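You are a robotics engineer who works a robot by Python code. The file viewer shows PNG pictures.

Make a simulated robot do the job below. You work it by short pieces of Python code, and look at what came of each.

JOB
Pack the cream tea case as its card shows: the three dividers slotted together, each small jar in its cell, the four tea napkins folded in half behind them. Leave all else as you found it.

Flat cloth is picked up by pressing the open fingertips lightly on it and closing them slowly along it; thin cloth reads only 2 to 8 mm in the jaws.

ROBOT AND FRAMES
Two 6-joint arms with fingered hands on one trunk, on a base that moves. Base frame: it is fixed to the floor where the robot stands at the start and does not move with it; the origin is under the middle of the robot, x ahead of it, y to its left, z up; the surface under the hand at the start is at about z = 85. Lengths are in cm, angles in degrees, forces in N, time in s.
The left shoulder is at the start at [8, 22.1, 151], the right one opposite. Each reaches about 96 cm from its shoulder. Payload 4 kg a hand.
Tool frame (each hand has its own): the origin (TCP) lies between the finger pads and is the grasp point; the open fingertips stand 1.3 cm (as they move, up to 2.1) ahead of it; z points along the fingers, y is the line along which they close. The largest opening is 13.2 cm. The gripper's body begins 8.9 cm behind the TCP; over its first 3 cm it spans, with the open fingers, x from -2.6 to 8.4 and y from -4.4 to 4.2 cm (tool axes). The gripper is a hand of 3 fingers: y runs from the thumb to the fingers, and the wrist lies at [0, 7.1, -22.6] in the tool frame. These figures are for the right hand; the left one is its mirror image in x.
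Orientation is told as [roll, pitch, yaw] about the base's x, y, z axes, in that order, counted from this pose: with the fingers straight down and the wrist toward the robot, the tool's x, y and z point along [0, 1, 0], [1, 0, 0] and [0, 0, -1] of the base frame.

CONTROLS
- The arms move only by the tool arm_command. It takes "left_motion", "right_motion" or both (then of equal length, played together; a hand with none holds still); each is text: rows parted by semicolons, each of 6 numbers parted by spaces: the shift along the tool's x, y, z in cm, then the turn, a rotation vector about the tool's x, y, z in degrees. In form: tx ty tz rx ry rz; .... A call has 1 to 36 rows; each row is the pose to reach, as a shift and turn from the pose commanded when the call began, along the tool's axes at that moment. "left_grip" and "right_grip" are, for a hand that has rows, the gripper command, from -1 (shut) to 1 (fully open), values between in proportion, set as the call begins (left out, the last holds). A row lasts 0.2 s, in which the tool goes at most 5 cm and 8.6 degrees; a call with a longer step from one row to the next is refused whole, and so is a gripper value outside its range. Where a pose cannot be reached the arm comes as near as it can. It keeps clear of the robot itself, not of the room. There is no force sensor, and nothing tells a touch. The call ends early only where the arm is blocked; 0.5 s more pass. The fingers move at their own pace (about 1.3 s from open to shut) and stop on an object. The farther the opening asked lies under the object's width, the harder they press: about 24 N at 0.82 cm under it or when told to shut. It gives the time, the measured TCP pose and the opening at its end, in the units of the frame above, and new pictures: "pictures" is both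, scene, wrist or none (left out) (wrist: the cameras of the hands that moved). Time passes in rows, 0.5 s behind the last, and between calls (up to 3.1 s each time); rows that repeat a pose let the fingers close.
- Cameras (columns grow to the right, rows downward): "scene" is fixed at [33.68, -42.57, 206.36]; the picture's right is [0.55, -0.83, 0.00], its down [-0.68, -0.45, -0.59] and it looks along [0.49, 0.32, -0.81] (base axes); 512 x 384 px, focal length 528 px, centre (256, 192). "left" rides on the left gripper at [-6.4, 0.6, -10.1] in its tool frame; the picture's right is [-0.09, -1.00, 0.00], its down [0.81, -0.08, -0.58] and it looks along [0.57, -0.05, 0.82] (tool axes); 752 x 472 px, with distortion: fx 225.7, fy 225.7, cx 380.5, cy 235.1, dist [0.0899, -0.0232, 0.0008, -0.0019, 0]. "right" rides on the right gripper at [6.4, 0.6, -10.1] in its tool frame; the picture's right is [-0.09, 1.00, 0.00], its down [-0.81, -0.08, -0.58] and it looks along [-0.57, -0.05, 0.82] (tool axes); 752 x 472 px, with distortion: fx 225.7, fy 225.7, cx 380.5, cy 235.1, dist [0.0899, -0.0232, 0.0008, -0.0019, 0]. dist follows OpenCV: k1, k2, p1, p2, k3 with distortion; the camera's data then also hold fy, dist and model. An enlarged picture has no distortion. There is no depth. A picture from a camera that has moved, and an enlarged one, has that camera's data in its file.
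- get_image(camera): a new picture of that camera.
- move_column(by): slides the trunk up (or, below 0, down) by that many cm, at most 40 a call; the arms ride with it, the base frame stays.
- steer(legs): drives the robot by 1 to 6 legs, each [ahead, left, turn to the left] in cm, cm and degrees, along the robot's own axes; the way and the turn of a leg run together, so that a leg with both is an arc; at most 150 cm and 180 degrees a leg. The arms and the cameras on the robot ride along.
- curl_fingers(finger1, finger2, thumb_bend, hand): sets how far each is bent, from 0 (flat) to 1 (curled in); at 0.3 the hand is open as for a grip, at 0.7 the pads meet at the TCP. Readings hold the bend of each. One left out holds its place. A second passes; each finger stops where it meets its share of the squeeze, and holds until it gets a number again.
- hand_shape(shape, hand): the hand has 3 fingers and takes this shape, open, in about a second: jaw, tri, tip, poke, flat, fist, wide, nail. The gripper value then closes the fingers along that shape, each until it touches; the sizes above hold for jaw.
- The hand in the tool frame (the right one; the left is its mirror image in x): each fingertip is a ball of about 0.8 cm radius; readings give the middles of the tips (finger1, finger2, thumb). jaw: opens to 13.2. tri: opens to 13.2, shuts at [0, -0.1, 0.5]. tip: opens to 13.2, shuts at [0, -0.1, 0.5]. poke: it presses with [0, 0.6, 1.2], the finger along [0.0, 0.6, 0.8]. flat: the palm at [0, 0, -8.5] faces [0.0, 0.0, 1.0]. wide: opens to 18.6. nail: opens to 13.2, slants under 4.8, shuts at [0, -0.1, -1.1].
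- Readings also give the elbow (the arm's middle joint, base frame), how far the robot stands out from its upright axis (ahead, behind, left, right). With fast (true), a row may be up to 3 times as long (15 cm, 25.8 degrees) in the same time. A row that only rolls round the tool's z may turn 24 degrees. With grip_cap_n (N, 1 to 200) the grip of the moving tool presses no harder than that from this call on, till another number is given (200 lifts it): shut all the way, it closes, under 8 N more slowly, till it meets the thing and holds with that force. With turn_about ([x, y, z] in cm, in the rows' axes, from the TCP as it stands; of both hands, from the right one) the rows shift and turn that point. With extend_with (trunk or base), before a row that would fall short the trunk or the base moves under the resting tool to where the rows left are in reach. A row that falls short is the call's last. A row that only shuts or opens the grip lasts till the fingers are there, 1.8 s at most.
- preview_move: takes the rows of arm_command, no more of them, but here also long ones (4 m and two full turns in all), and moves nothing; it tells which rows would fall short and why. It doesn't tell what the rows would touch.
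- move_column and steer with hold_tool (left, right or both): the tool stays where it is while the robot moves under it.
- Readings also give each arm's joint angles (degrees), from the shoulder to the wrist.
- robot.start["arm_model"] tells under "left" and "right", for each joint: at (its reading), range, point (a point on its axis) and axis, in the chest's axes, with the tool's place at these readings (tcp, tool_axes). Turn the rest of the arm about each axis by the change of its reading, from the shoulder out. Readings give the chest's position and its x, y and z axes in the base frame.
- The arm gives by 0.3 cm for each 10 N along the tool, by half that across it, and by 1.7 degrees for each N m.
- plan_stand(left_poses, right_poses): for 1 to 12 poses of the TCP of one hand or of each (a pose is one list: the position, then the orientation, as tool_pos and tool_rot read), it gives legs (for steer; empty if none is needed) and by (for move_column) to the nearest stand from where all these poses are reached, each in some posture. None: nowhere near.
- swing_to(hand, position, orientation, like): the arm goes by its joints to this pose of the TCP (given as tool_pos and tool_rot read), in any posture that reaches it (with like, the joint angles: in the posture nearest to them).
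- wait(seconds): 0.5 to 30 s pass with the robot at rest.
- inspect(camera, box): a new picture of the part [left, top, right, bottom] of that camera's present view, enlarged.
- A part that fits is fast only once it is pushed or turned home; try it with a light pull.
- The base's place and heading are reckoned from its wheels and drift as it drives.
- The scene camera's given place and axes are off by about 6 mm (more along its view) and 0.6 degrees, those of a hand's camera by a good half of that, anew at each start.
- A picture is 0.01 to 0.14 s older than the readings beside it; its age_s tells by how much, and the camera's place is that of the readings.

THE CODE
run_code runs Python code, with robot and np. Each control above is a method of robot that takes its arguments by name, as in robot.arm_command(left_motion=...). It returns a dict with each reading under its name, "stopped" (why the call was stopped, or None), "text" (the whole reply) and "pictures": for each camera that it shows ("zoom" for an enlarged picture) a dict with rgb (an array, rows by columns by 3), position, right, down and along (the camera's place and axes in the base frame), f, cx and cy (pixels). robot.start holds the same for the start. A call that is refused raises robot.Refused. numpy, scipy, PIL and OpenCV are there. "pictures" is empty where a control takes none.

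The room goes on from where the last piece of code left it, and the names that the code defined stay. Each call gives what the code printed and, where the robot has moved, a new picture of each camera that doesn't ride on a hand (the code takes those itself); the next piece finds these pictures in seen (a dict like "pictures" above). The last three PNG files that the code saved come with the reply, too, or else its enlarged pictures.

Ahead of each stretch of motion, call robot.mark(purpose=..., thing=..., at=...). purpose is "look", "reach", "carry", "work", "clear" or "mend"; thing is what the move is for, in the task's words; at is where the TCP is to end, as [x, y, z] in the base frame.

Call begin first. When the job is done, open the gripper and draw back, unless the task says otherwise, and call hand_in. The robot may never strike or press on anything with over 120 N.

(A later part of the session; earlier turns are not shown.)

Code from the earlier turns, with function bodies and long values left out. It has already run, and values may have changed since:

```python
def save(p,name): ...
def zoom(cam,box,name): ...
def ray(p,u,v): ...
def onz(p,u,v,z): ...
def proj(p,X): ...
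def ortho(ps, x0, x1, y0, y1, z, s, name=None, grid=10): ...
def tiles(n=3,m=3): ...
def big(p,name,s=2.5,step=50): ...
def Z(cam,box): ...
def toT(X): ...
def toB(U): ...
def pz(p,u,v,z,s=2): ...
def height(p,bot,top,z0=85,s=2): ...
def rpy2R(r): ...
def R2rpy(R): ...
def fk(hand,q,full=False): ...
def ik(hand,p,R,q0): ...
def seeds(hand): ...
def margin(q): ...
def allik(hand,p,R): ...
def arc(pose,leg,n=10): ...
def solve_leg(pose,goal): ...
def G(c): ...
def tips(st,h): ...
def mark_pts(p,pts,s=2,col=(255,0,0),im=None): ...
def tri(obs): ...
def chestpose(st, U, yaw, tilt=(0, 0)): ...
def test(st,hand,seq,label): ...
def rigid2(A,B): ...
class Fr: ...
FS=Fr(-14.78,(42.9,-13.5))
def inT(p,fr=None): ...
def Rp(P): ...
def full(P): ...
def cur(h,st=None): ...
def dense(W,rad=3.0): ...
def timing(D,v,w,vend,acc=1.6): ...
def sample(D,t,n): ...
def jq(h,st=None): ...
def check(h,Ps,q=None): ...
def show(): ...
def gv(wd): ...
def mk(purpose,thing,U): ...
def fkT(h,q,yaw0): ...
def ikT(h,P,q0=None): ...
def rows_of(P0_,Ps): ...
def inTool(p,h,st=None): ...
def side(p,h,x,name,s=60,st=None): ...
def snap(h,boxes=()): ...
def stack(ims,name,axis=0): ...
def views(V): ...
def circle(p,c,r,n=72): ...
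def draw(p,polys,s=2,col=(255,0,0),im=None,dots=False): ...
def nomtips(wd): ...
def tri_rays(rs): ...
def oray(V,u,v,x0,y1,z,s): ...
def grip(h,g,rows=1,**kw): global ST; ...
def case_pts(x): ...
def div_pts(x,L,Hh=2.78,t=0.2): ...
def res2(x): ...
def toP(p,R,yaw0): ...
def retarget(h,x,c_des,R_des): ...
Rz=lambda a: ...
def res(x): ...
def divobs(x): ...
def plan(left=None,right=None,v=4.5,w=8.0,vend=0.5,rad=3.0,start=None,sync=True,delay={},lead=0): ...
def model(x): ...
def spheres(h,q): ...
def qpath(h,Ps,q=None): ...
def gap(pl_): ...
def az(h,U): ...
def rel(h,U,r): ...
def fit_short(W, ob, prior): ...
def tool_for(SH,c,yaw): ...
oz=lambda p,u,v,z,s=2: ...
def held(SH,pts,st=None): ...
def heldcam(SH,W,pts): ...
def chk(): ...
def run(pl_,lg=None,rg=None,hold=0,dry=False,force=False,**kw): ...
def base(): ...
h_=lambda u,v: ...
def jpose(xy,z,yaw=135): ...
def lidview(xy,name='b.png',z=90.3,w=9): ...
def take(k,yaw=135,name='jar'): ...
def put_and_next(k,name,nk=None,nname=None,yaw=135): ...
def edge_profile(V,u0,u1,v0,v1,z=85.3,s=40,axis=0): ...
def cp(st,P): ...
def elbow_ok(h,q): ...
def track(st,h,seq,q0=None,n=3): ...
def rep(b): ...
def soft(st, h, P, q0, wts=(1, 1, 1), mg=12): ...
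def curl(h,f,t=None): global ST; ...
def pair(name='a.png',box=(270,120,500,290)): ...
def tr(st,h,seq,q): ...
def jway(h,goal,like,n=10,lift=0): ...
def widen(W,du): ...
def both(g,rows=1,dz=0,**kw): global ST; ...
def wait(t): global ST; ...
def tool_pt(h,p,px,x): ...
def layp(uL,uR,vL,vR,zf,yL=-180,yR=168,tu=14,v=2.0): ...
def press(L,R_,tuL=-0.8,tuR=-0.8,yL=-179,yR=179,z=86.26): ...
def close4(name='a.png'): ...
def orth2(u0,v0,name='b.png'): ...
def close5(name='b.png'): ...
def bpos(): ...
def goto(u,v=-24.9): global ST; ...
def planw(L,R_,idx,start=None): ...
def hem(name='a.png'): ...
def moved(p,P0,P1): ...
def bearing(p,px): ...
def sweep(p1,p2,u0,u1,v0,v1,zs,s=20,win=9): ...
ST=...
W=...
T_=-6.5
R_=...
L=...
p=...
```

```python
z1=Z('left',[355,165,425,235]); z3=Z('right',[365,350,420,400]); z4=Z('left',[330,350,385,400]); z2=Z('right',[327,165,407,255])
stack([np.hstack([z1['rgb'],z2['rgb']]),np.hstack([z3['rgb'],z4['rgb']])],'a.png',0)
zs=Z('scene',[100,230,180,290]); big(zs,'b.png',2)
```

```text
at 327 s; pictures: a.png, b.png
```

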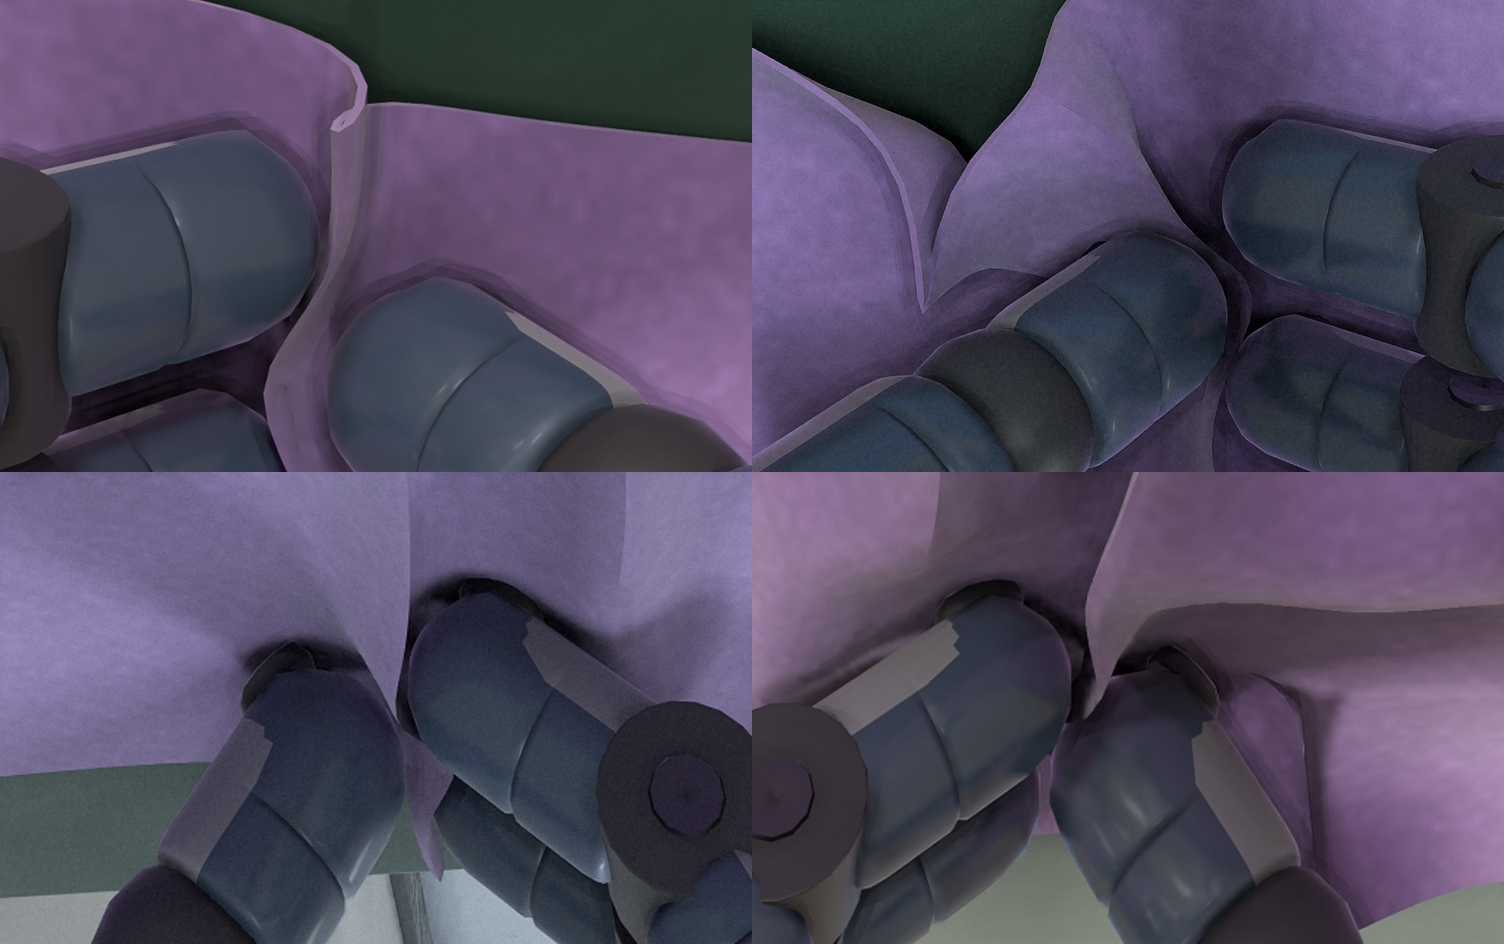

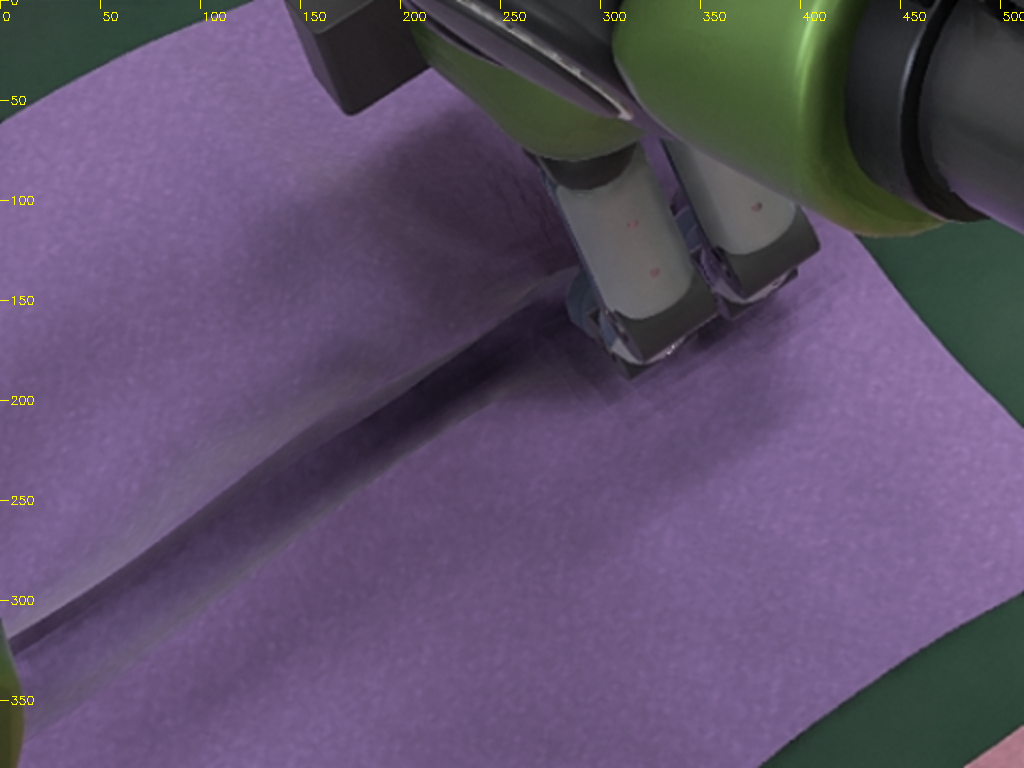

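```python
ST=robot.arm_command(left_motion='0 -0.2 0 0 0 0;0 -0.2 0 0 0 0;0 -0.2 0 0 0 0;0 -0.2 0 0 0 0',right_motion='0 -0.4 0 0 0 0;0 -0.4 0 0 0 0;0 -0.4 0 0 0 0;0 -0.4 0 0 0 0',left_grip=-1.0,right_grip=-1.0,grip_cap_n=24); show(); print(ST['left_fingertips'],ST['right_fingertips'])
close4('c.png')
mk('carry','purple tea napkin',[21.4,39.7,89.5])
run(plan(left=[[3.3,40.0,89.5,-178,0,0]],right=[[21.4,39.7,89.5,179,0,0]],v=1.0,vend=0.4))
print(ST['left_fingertips'],ST['right_fingertips'])
A,B=pair(); orth2(-5,22)
```

```text
t 328.0 stopped None | L [   3.22   40.11   86.31 -177.9    -0.3    -0.11] 0.48 | R [ 21.39  39.62  86.33 178.9   -0.2    0.1 ] 0.39
[[-1.24, 0.68, 0.37], [1.22, 0.66, 0.34], [0.01, -0.41, 0.07]] [[1.14, 0.45, 0.17], [-1.23, 0.58, 0.3], [0.02, -0.17, -0.01]]
t 330.2 stopped None | L [   3.34   39.98   89.42 -178.4    -0.4    -0.11] 0.46 | R [ 21.43  39.71  89.28 179.4    0.1   -0.3 ] 0.3
[[-1.24, 0.57, 0.25], [1.22, 0.66, 0.34], [0.01, -0.41, 0.07]] [[1.17, 0.34, 0.18], [-1.23, 0.58, 0.3], [0.02, -0.17, -0.01]]
at 330 s; pictures: scene, c.png, a.png, b.png
```

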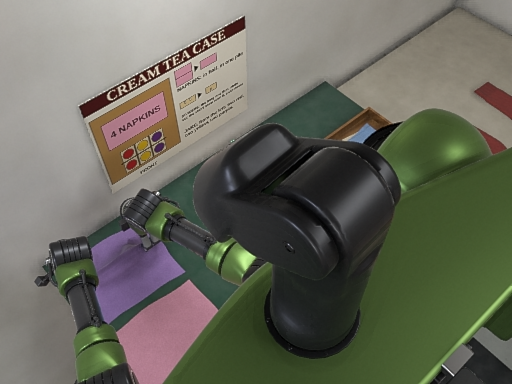

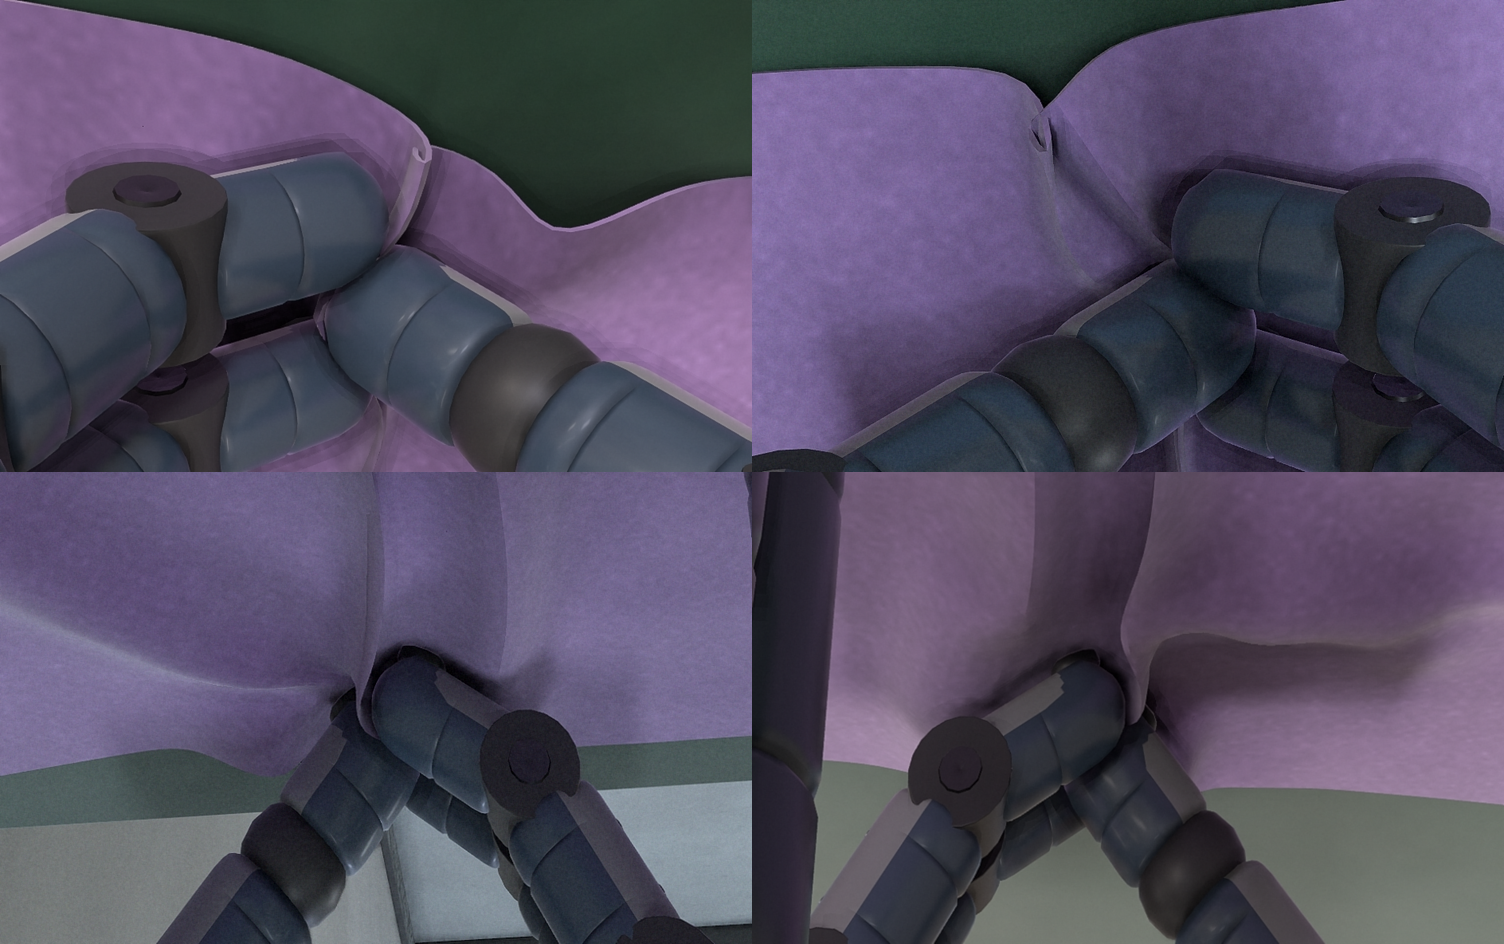

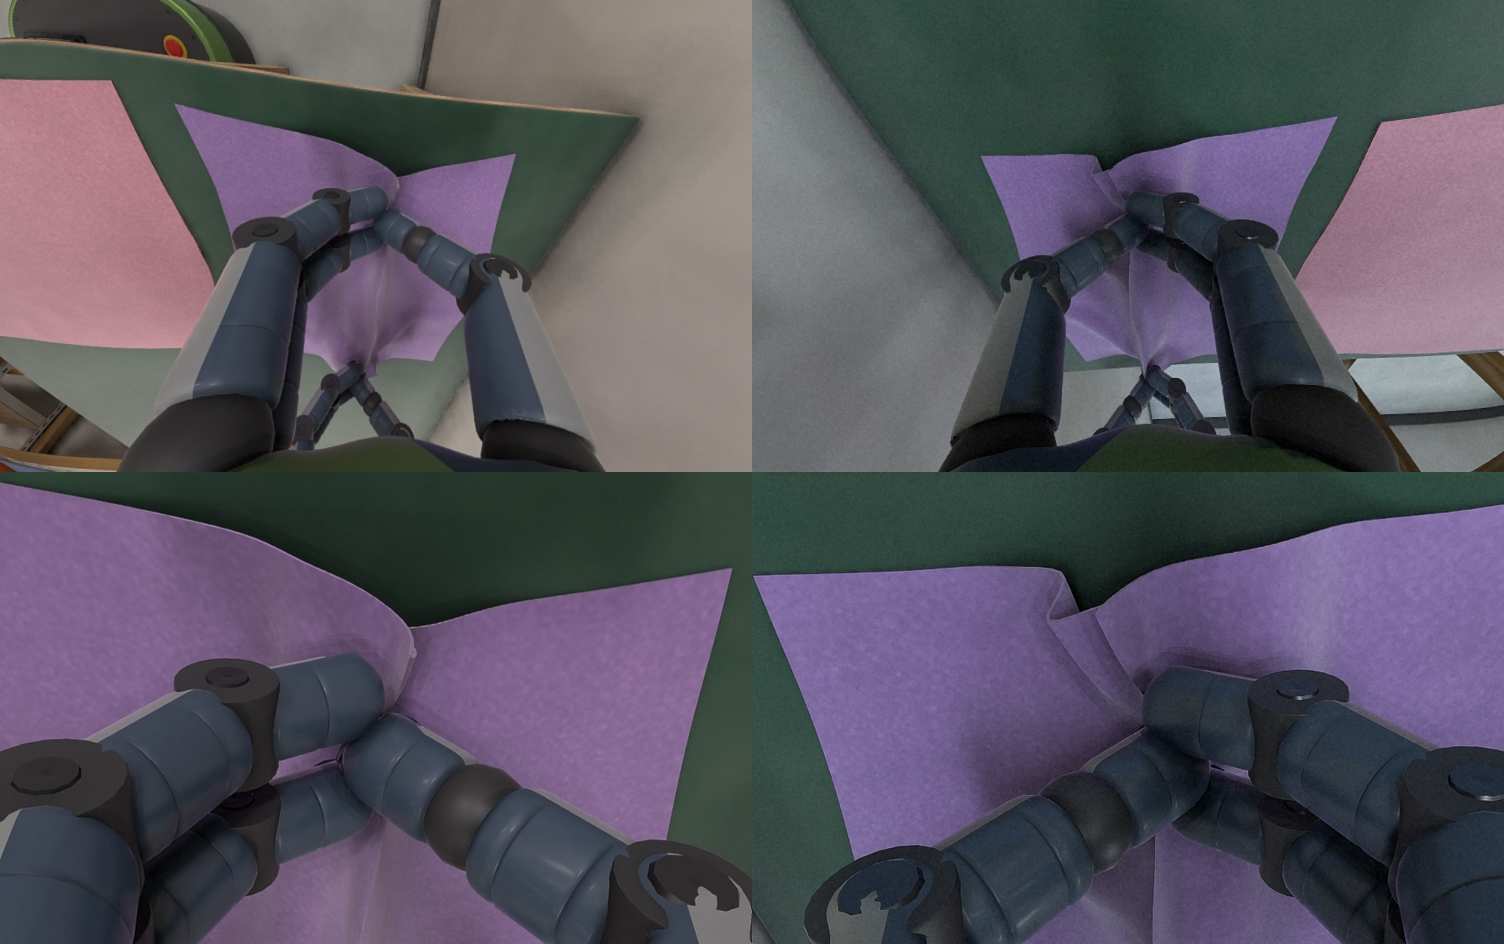

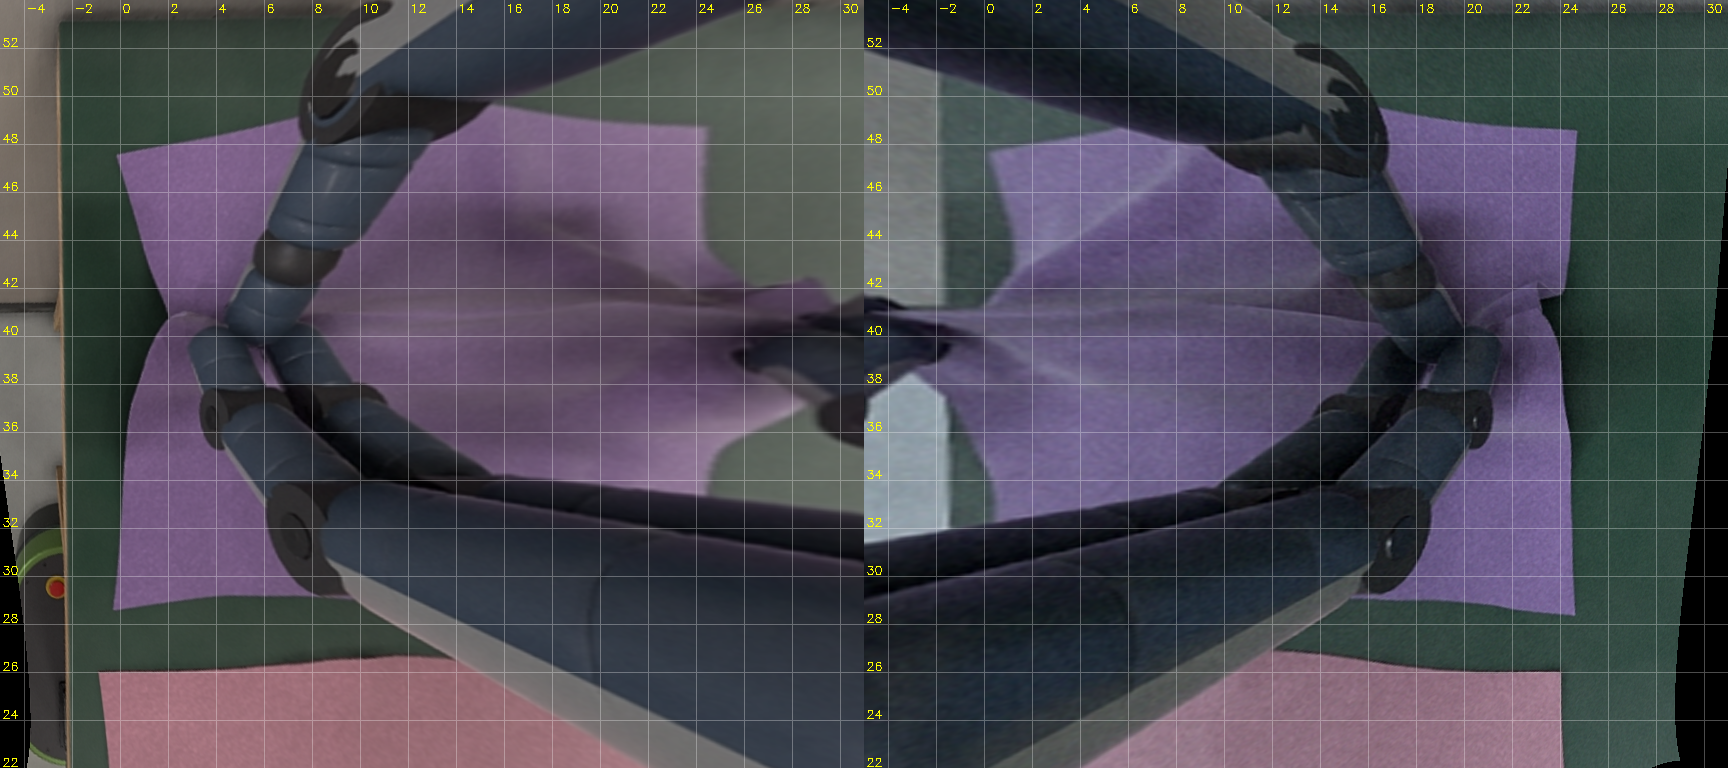

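```python
ub=bpos()[0]; cL,cR=ub+1.0,ub+18.85
mk('carry','purple tea napkin',[cR,39.3,103.3])
p=plan(left=[[3.45,39.9,96,-178,0,0],[4.3,39.8,102.9,-179,0,0],[cL,39.3,103.3,-180,0,0]],right=[[21.3,39.8,96,179,0,0],[22.15,39.8,102.9,177,0,0],[cR,39.3,103.3,171,0,0]],v=2.0,rad=3)
print(gap(p)); print(np.round(np.linalg.norm(p['left'][1][:,:3]-p['right'][1][:,:3],axis=1),1))
run(p); print(ST['left_fingertips'],ST['right_fingertips'])
A,B=pair(); zs=Z('scene',[90,190,200,272]); big(zs,'b.png',2)
```

```text
[6.7 6.6 6.5 6.5 6.4 6.4 6.3 6.2 6.1 6.  5.9 5.8 5.7]
[18.  18.  17.9 17.9 17.8 17.8 17.8 17.8 17.8 17.8 17.8 17.8 17.8]
t 333.2 stopped None | L [  14.07   39.32  103.26 -179.9     0.1     0.4 ] 0.46 | R [ 31.92  39.33 103.28 171.    -0.1    0.02] 0.3
[[-1.24, 0.57, 0.25], [1.22, 0.66, 0.34], [0.01, -0.41, 0.07]] [[1.17, 0.34, 0.18], [-1.21, 0.48, 0.28], [0.02, -0.17, -0.01]]
at 334 s; pictures: scene, a.png, b.png
```

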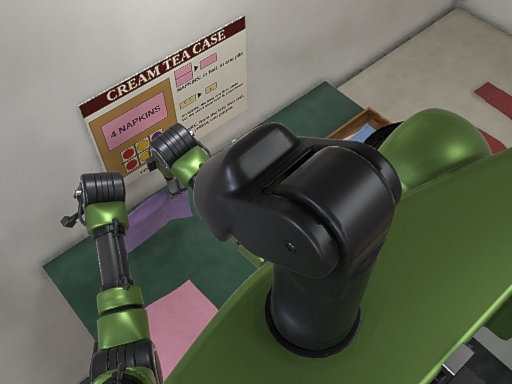

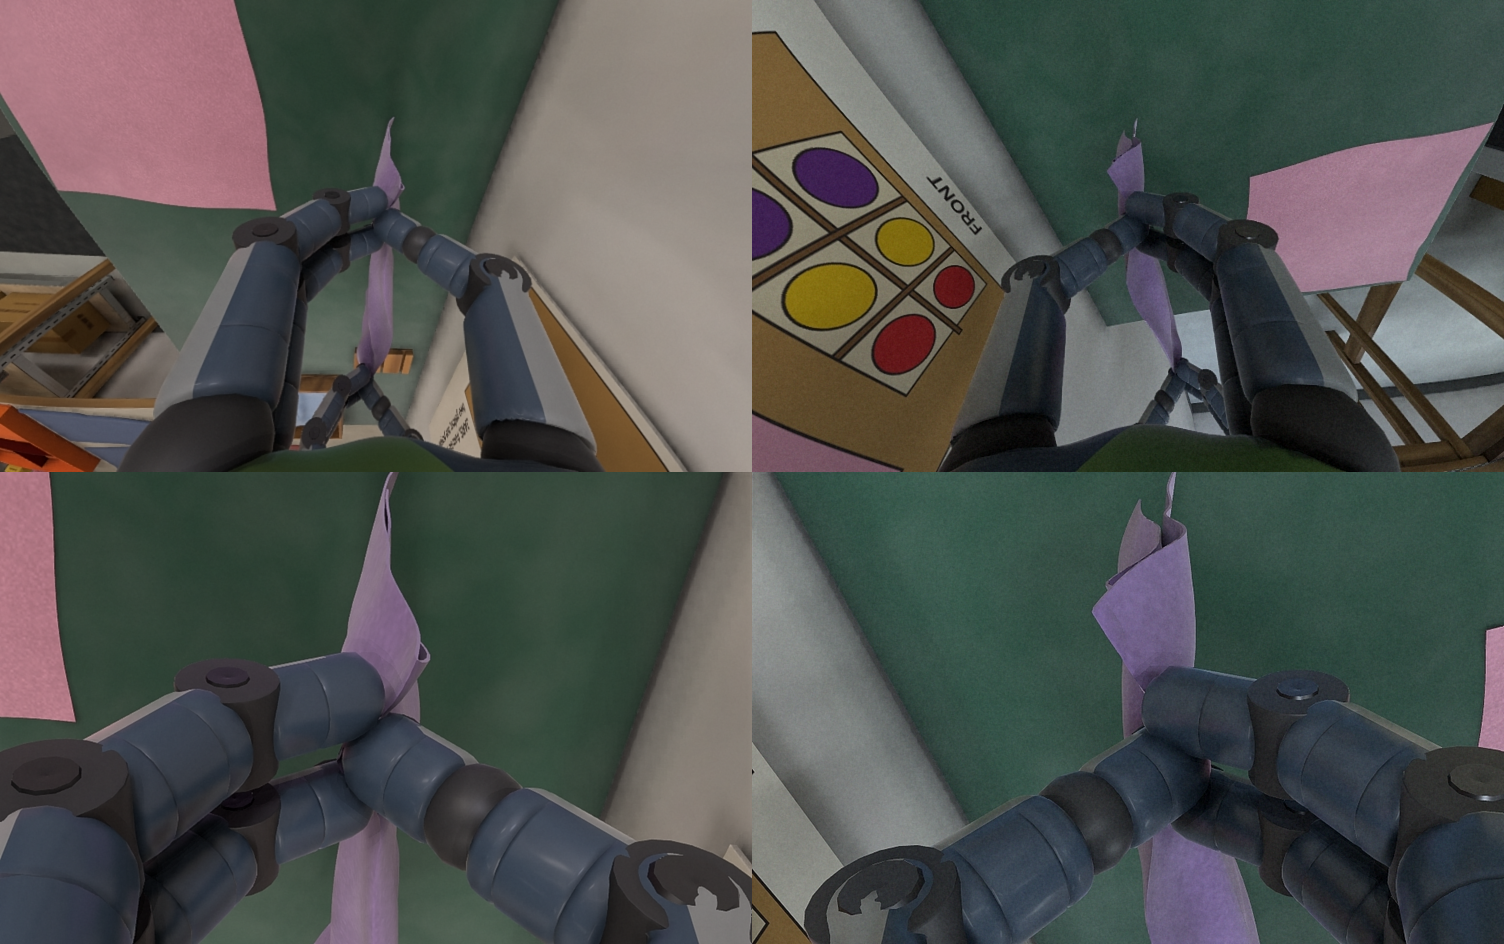

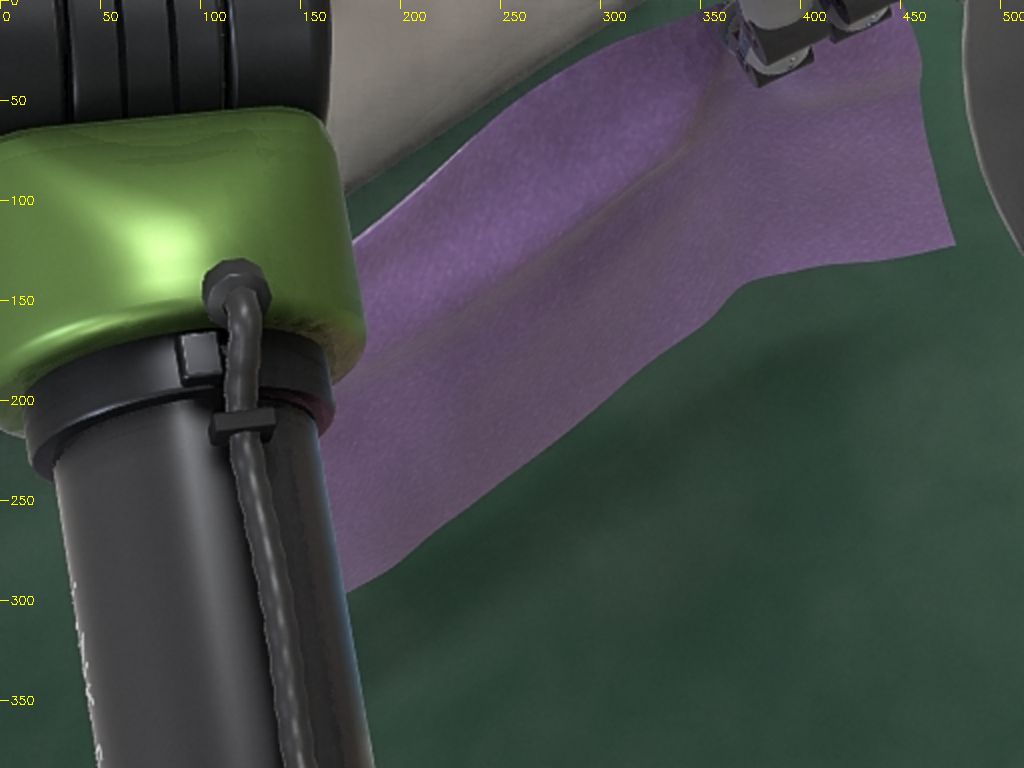

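```python
mk('carry','purple tea napkin',[95.8,39.3,103.3])
goto(74.8,-25.0)
A,B=pair(box=(300,95,480,215))
o1=ortho([views(A)[0]],68,108,6,44,88.45,22,None,grid=2); o2=ortho([views(B)[0]],68,108,6,44,88.45,22,None,grid=2)
stack([o1,o2],'b.png',1); zs=Z('scene',[280,65,390,150]); big(zs,'c.png',2)
```

```text
base [ 75.95 -25.75   0.  ] 90.7 chest z 152.84
t 337.7 stopped None | L [  77.18   38.95  103.28 -180.1     0.1     0.5 ] 0.46 | R [ 95.    38.85 103.24 170.8   -0.1    0.02] 0.3
at 338 s; pictures: scene, a.png, b.png, c.png
```

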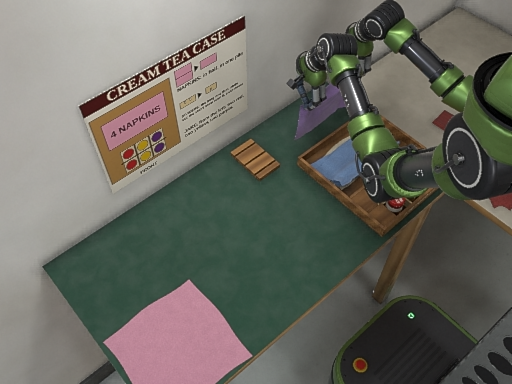

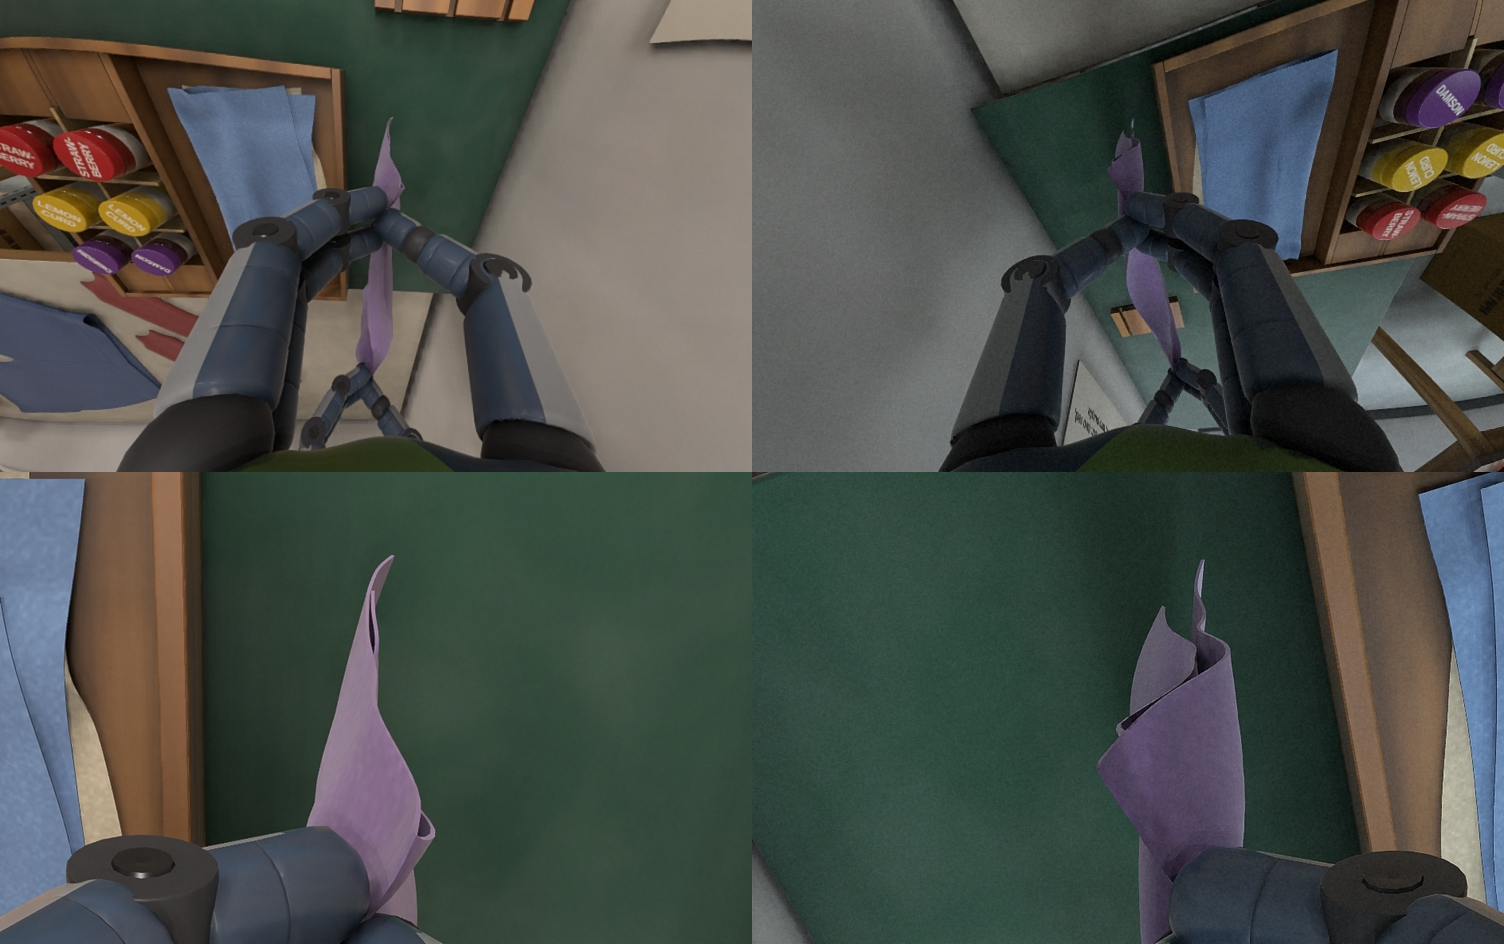

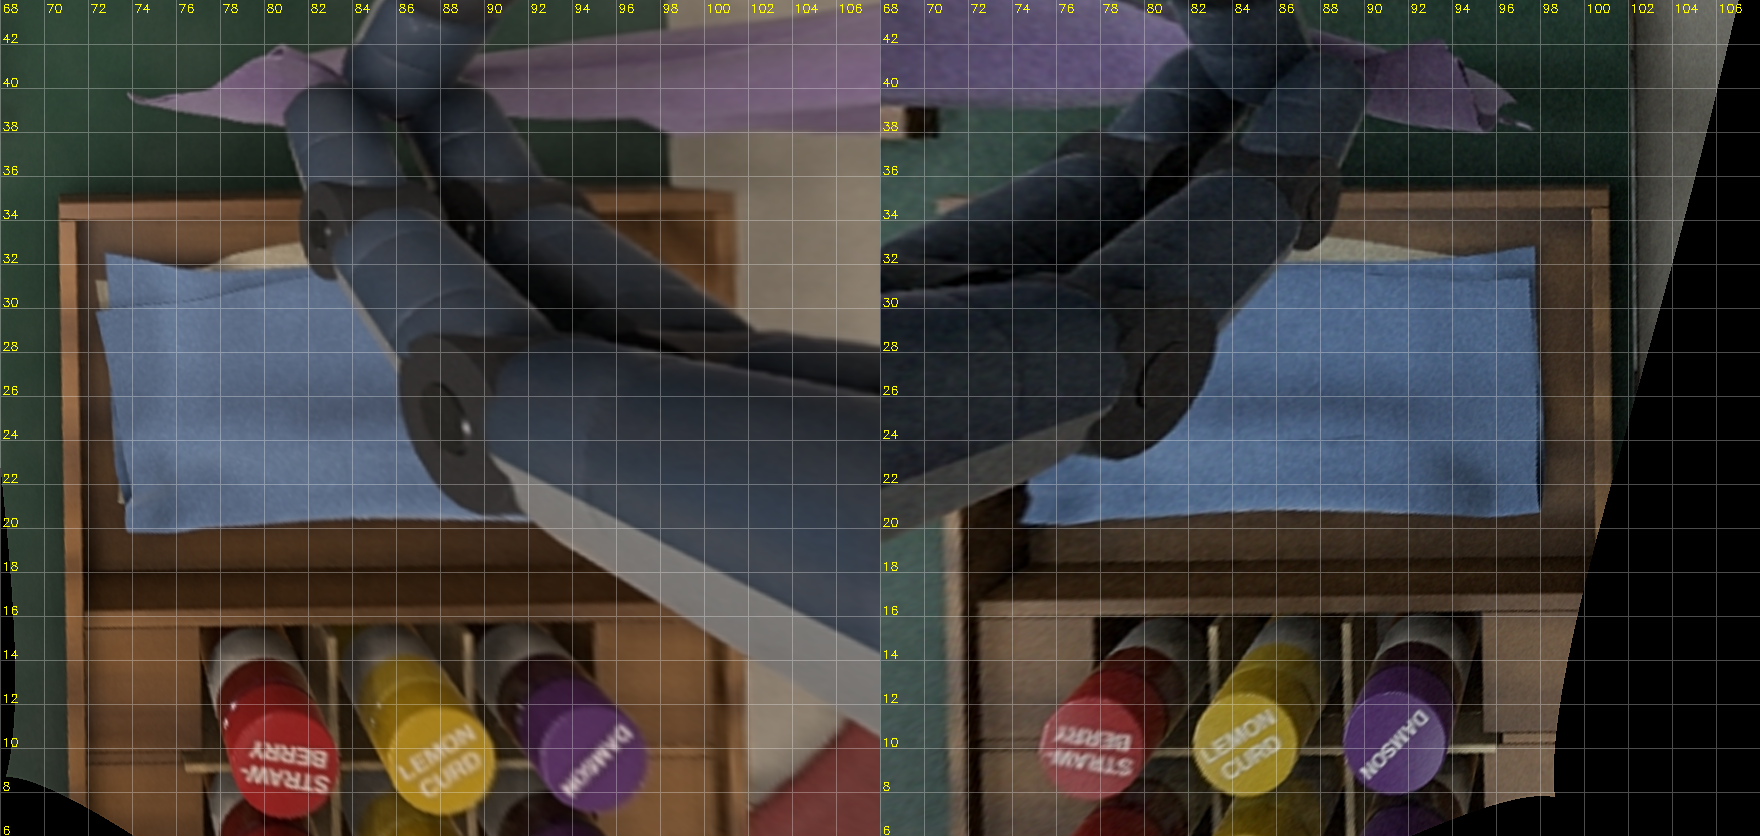

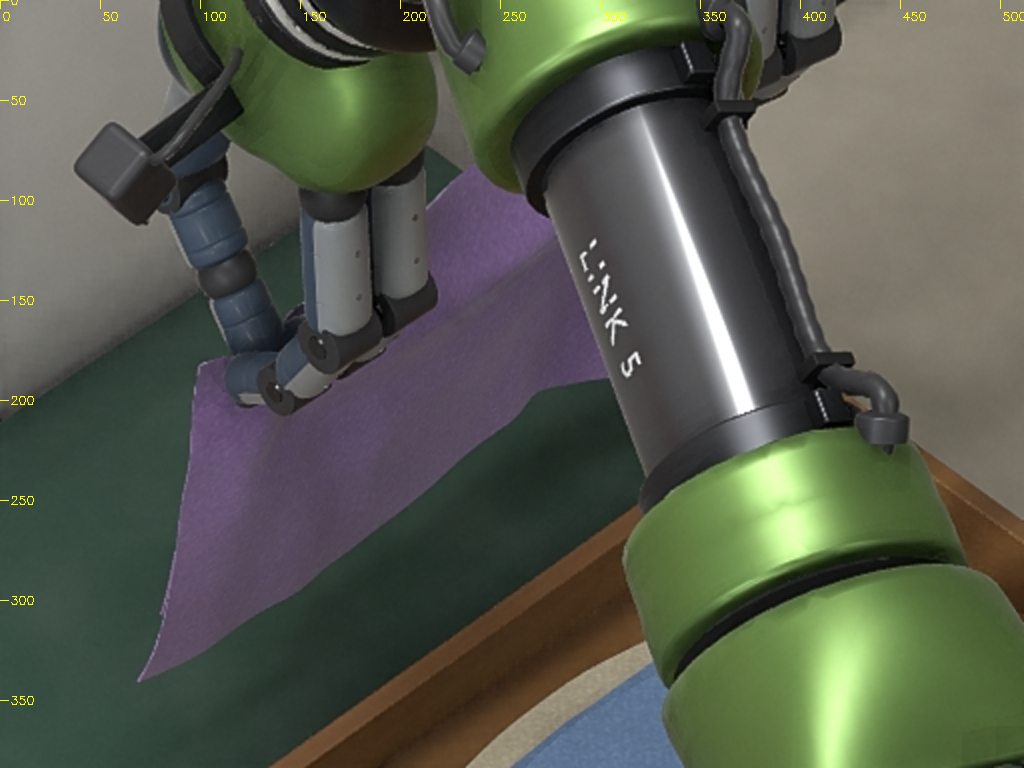

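```python
def sh(p,d): q=dict(p); q['position']=np.array(p['position'])+np.array(d); return q
s=sh(inT(zs,FS),[-1.5,0.25,0]); zl=inT(A['z'][0]); zr=inT(B['z'][0])
print('near-left',tri([(s,69,341),(zl,393,556-472)])); print('far-left',tri([(s,82,308),(zl,372,592-472)])); print('top-left',tri([(s,100,182),(zl,433,835-472)]))
s0=sh(inT(Z('scene',[90,190,200,272]),FS),np.array([-2.0,-0.3,0])+cur('right')[:3]-[31.92,39.33,103.28])
print('near-right',tri([(s0,478,122),(zr,1203-752,560-472)]))
print('far-right ray',[onz(zr,1163-752,606-472,z) for z in (89,90,91,92)])
z1=Z('left',[345,270,415,375]); z2=Z('right',[375,250,450,370]); stack([z1,z2],'a.png',1)
```

```text
near-left (array([73.76, 39.72, 89.58]), [0.22, 0.22])
far-left (array([74.04, 39.13, 93.01]), [0.24, 0.24])
top-left (array([ 75.13,  39.65, 102.98]), [0.31, 0.31])
near-right (array([98.  , 37.82, 88.97]), [0.38, 0.38])
far-right ray [array([96.96, 39.27, 89.  ]), array([97.13, 39.19, 90.  ]), array([97.31, 39.11, 91.  ]), array([97.48, 39.03, 92.  ])]
at 338 s; pictures: a.png
```

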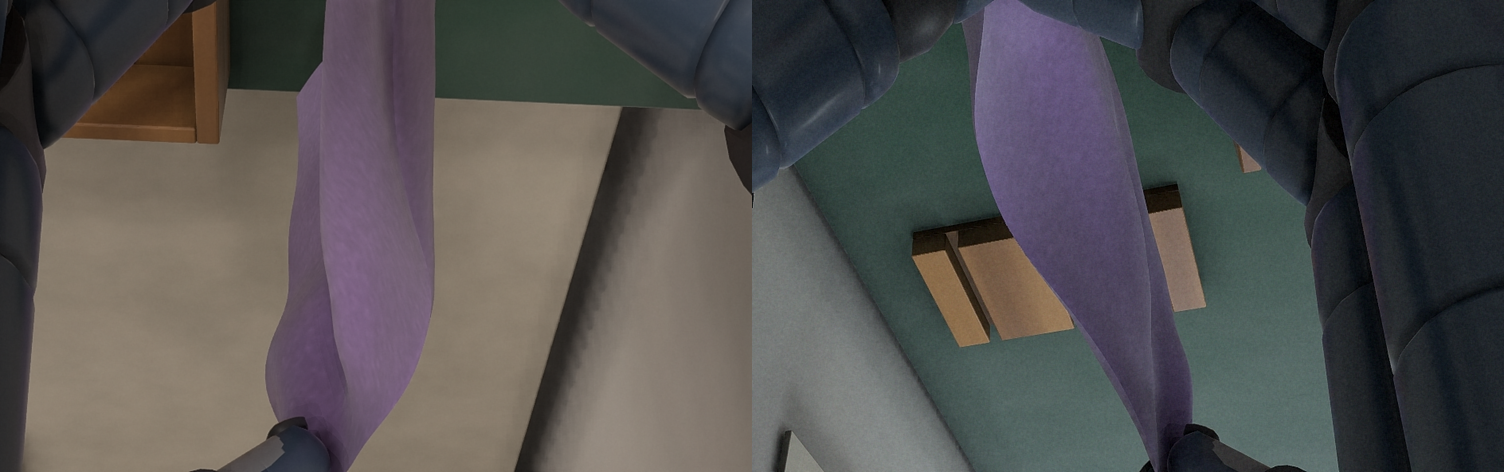

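```python
uL,uR=76.8,94.65
L=[[uL,v,z,-180,0,0] for v,z in ((36.5,101.6),(33.6,101.2),(31.6,100.0),(30.9,98.9),(32.3,97.7),(32.35,96.9),(31.8,96.1),(30.7,95.2))]
R_=[[uR,v,z,171,0,0] for v,z in ((36.5,102.1),(33.6,101.7),(31.9,100.6),(31.2,99.5),(32.2,98.4),(32.25,97.6),(31.7,96.8),(30.6,95.9))]
p=planw(L,R_,[2,4,6,8,11,13,15,17]); print(gap(p))
mk('carry','purple tea napkin',[uR,22.6,89.3]); run(p)
def hem(name='a.png'):
    z1=Z('left',[320,100,440,190]); z2=Z('right',[305,110,425,200]); stack([z1,z2],name,1); return inT(z1),inT(z2)
h1,h2=hem(); zs=Z('scene',[285,100,375,175]); big(zs,'b.png',2)
```

```text
[5.7 5.7 5.7 5.7 5.8 5.8 5.8 5.8 5.8 5.8 5.8 5.8 5.8 5.8 5.8 5.8 5.8]
t 343.0 stopped None | L [  76.51   30.71   95.15 -180.1     0.1    -0.  ] 0.46 | R [ 94.36  30.61  95.92 170.8   -0.1    0.02] 0.3
at 343 s; pictures: scene, a.png, b.png
```

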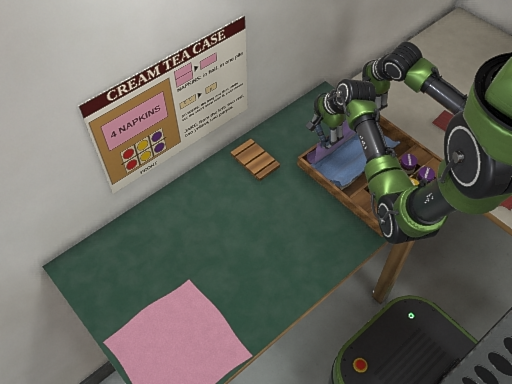

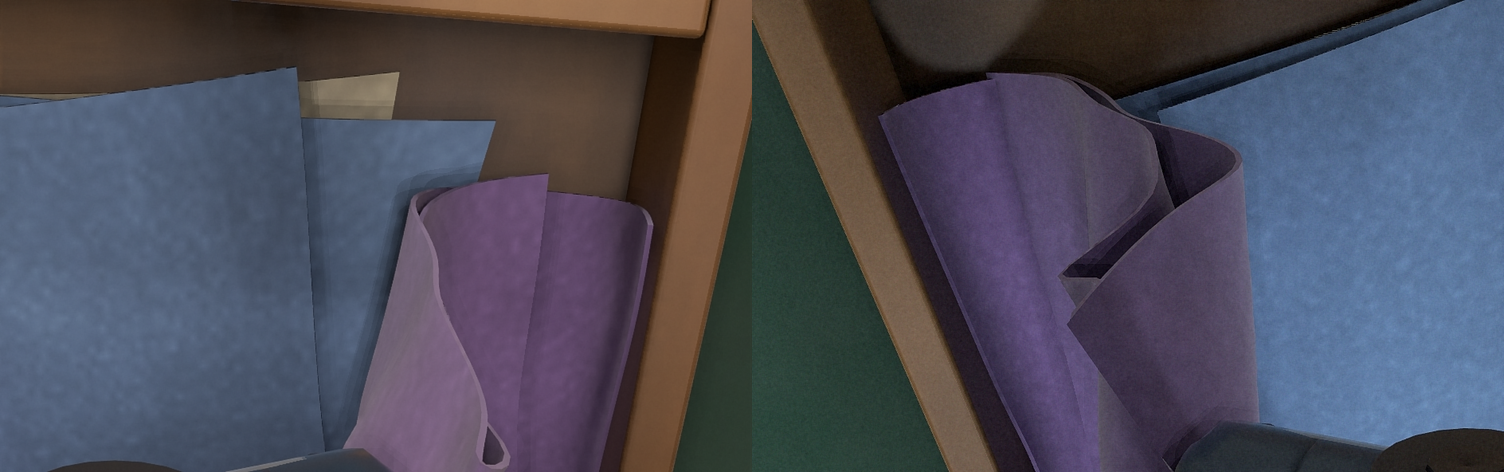

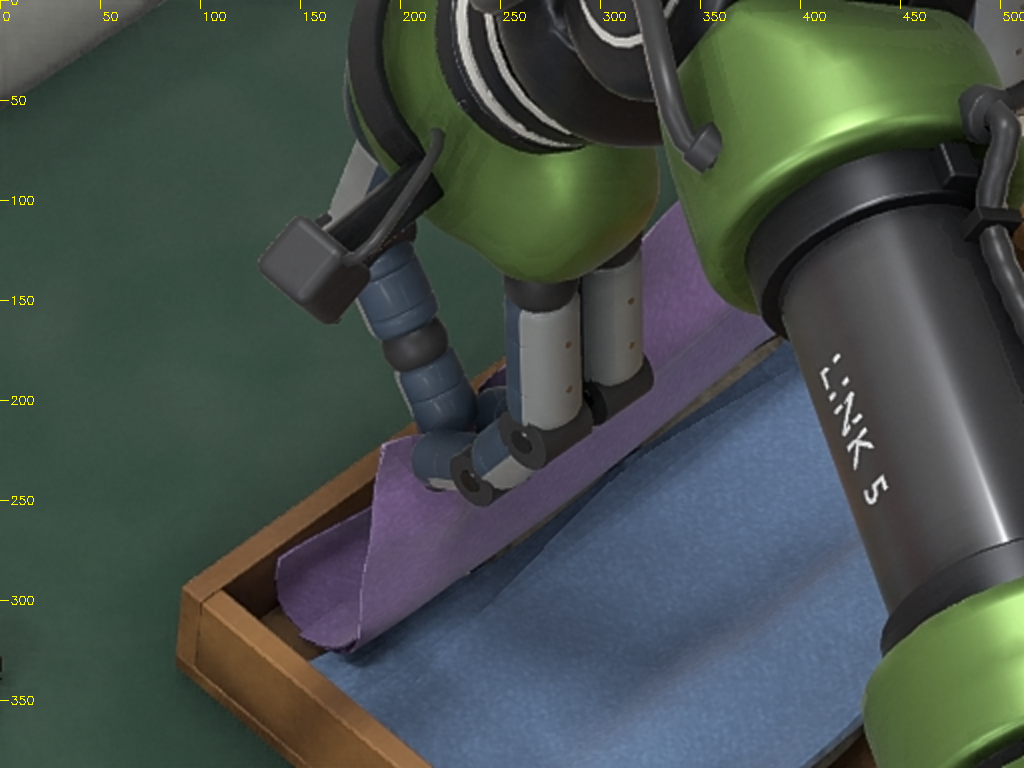

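```python
print(onz(h1,548,175,86.2),onz(h1,652,222,87.2),onz(h2,987-752,74,86.2),onz(h2,880-752,118,87.2))
mk('mend','purple tea napkin',[uR,28.5,98.6])
run(planw([[uL,29.6,96.6,-180,0,0],[uL,28.6,97.9,-180,0,0]],[[uR,29.5,97.3,171,0,0],[uR,28.5,98.6,171,0,0]],[3,6]))
h1,h2=hem(); zs=Z('scene',[285,100,375,175]); big(zs,'b.png',2)
```

```text
[73.53 32.84 86.2 ] [73.82 34.24 87.2 ] [98.28 33.06 86.2 ] [98.24 34.56 87.2 ]
t 344.6 stopped None | L [  76.83   28.62   97.95 -180.1     0.1    -0.  ] 0.46 | R [ 94.65  28.48  98.58 171.4   -0.2    0.03] 0.3
at 345 s; pictures: scene, a.png, b.png
```

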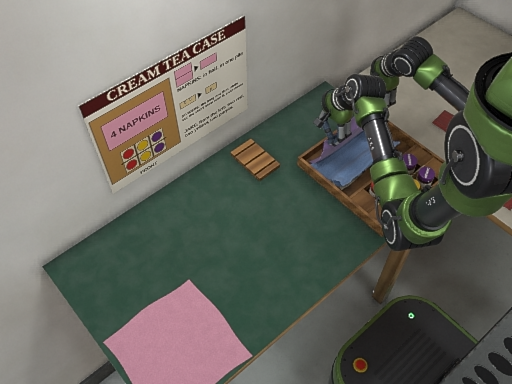

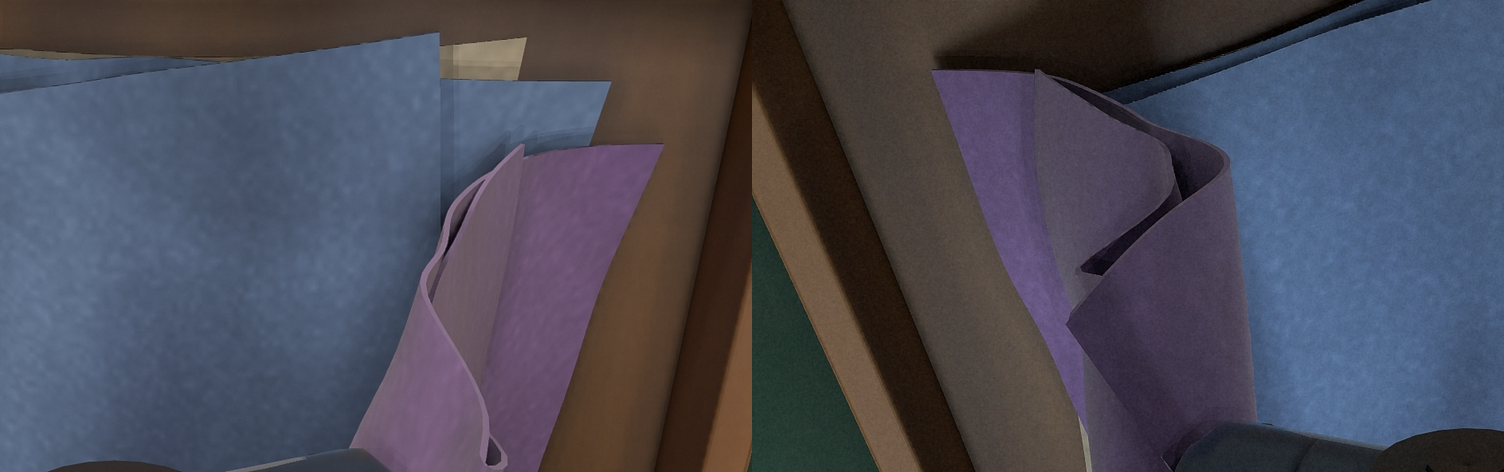

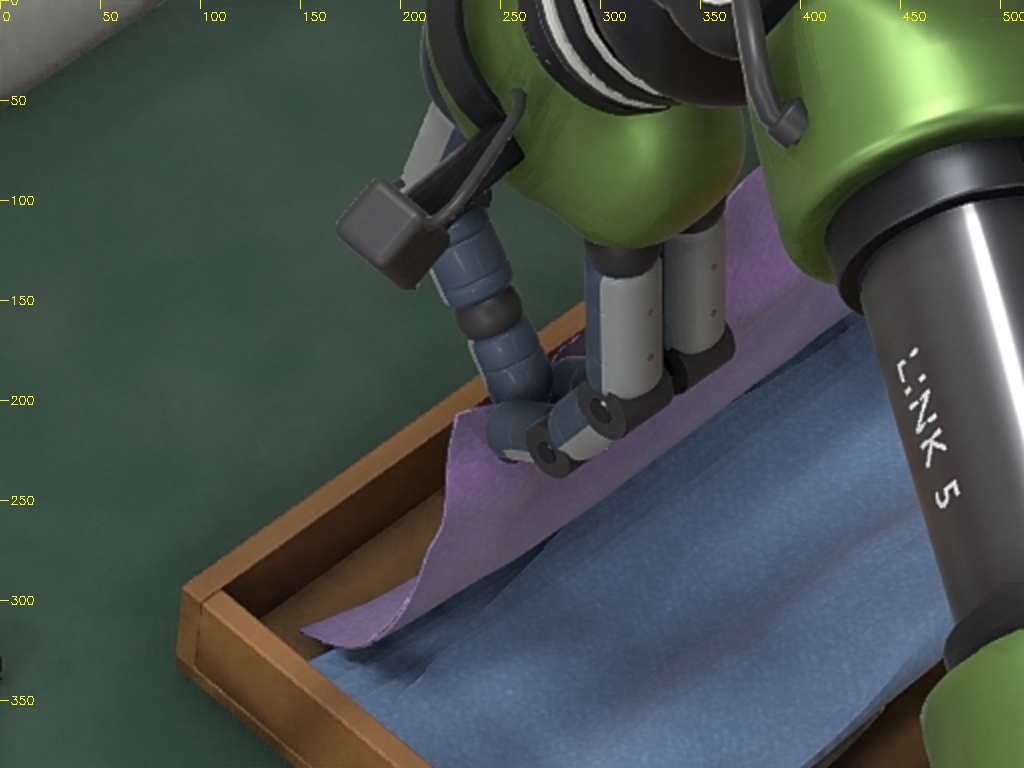

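```python
print(onz(h1,662,145,85.9),onz(h2,932-752,70,85.9))
mk('carry','purple tea napkin',[uR,22.8,89.3])
L=[[uL,v,z,-180,0,0] for v,z in ((31.5,97.7),(31.7,96.8),(31.2,96.0),(30.0,95.1))]
R_=[[uR,v,z,171,0,0] for v,z in ((31.3,98.4),(31.5,97.5),(31.0,96.7),(29.8,95.8))]
run(planw(L,R_,[4,6,8,10]))
h1,h2=hem(); zs=Z('scene',[285,100,375,175]); big(zs,'b.png',2)
```

```text
[73.81 33.03 85.9 ] [98.5  32.46 85.9 ]
t 347.2 stopped None | L [  76.78   29.93   95.12 -180.1     0.2    -0.  ] 0.46 | R [ 94.7   29.79  95.81 170.8    0.17  -0.23] 0.3
at 347 s; pictures: scene, a.png, b.png
```

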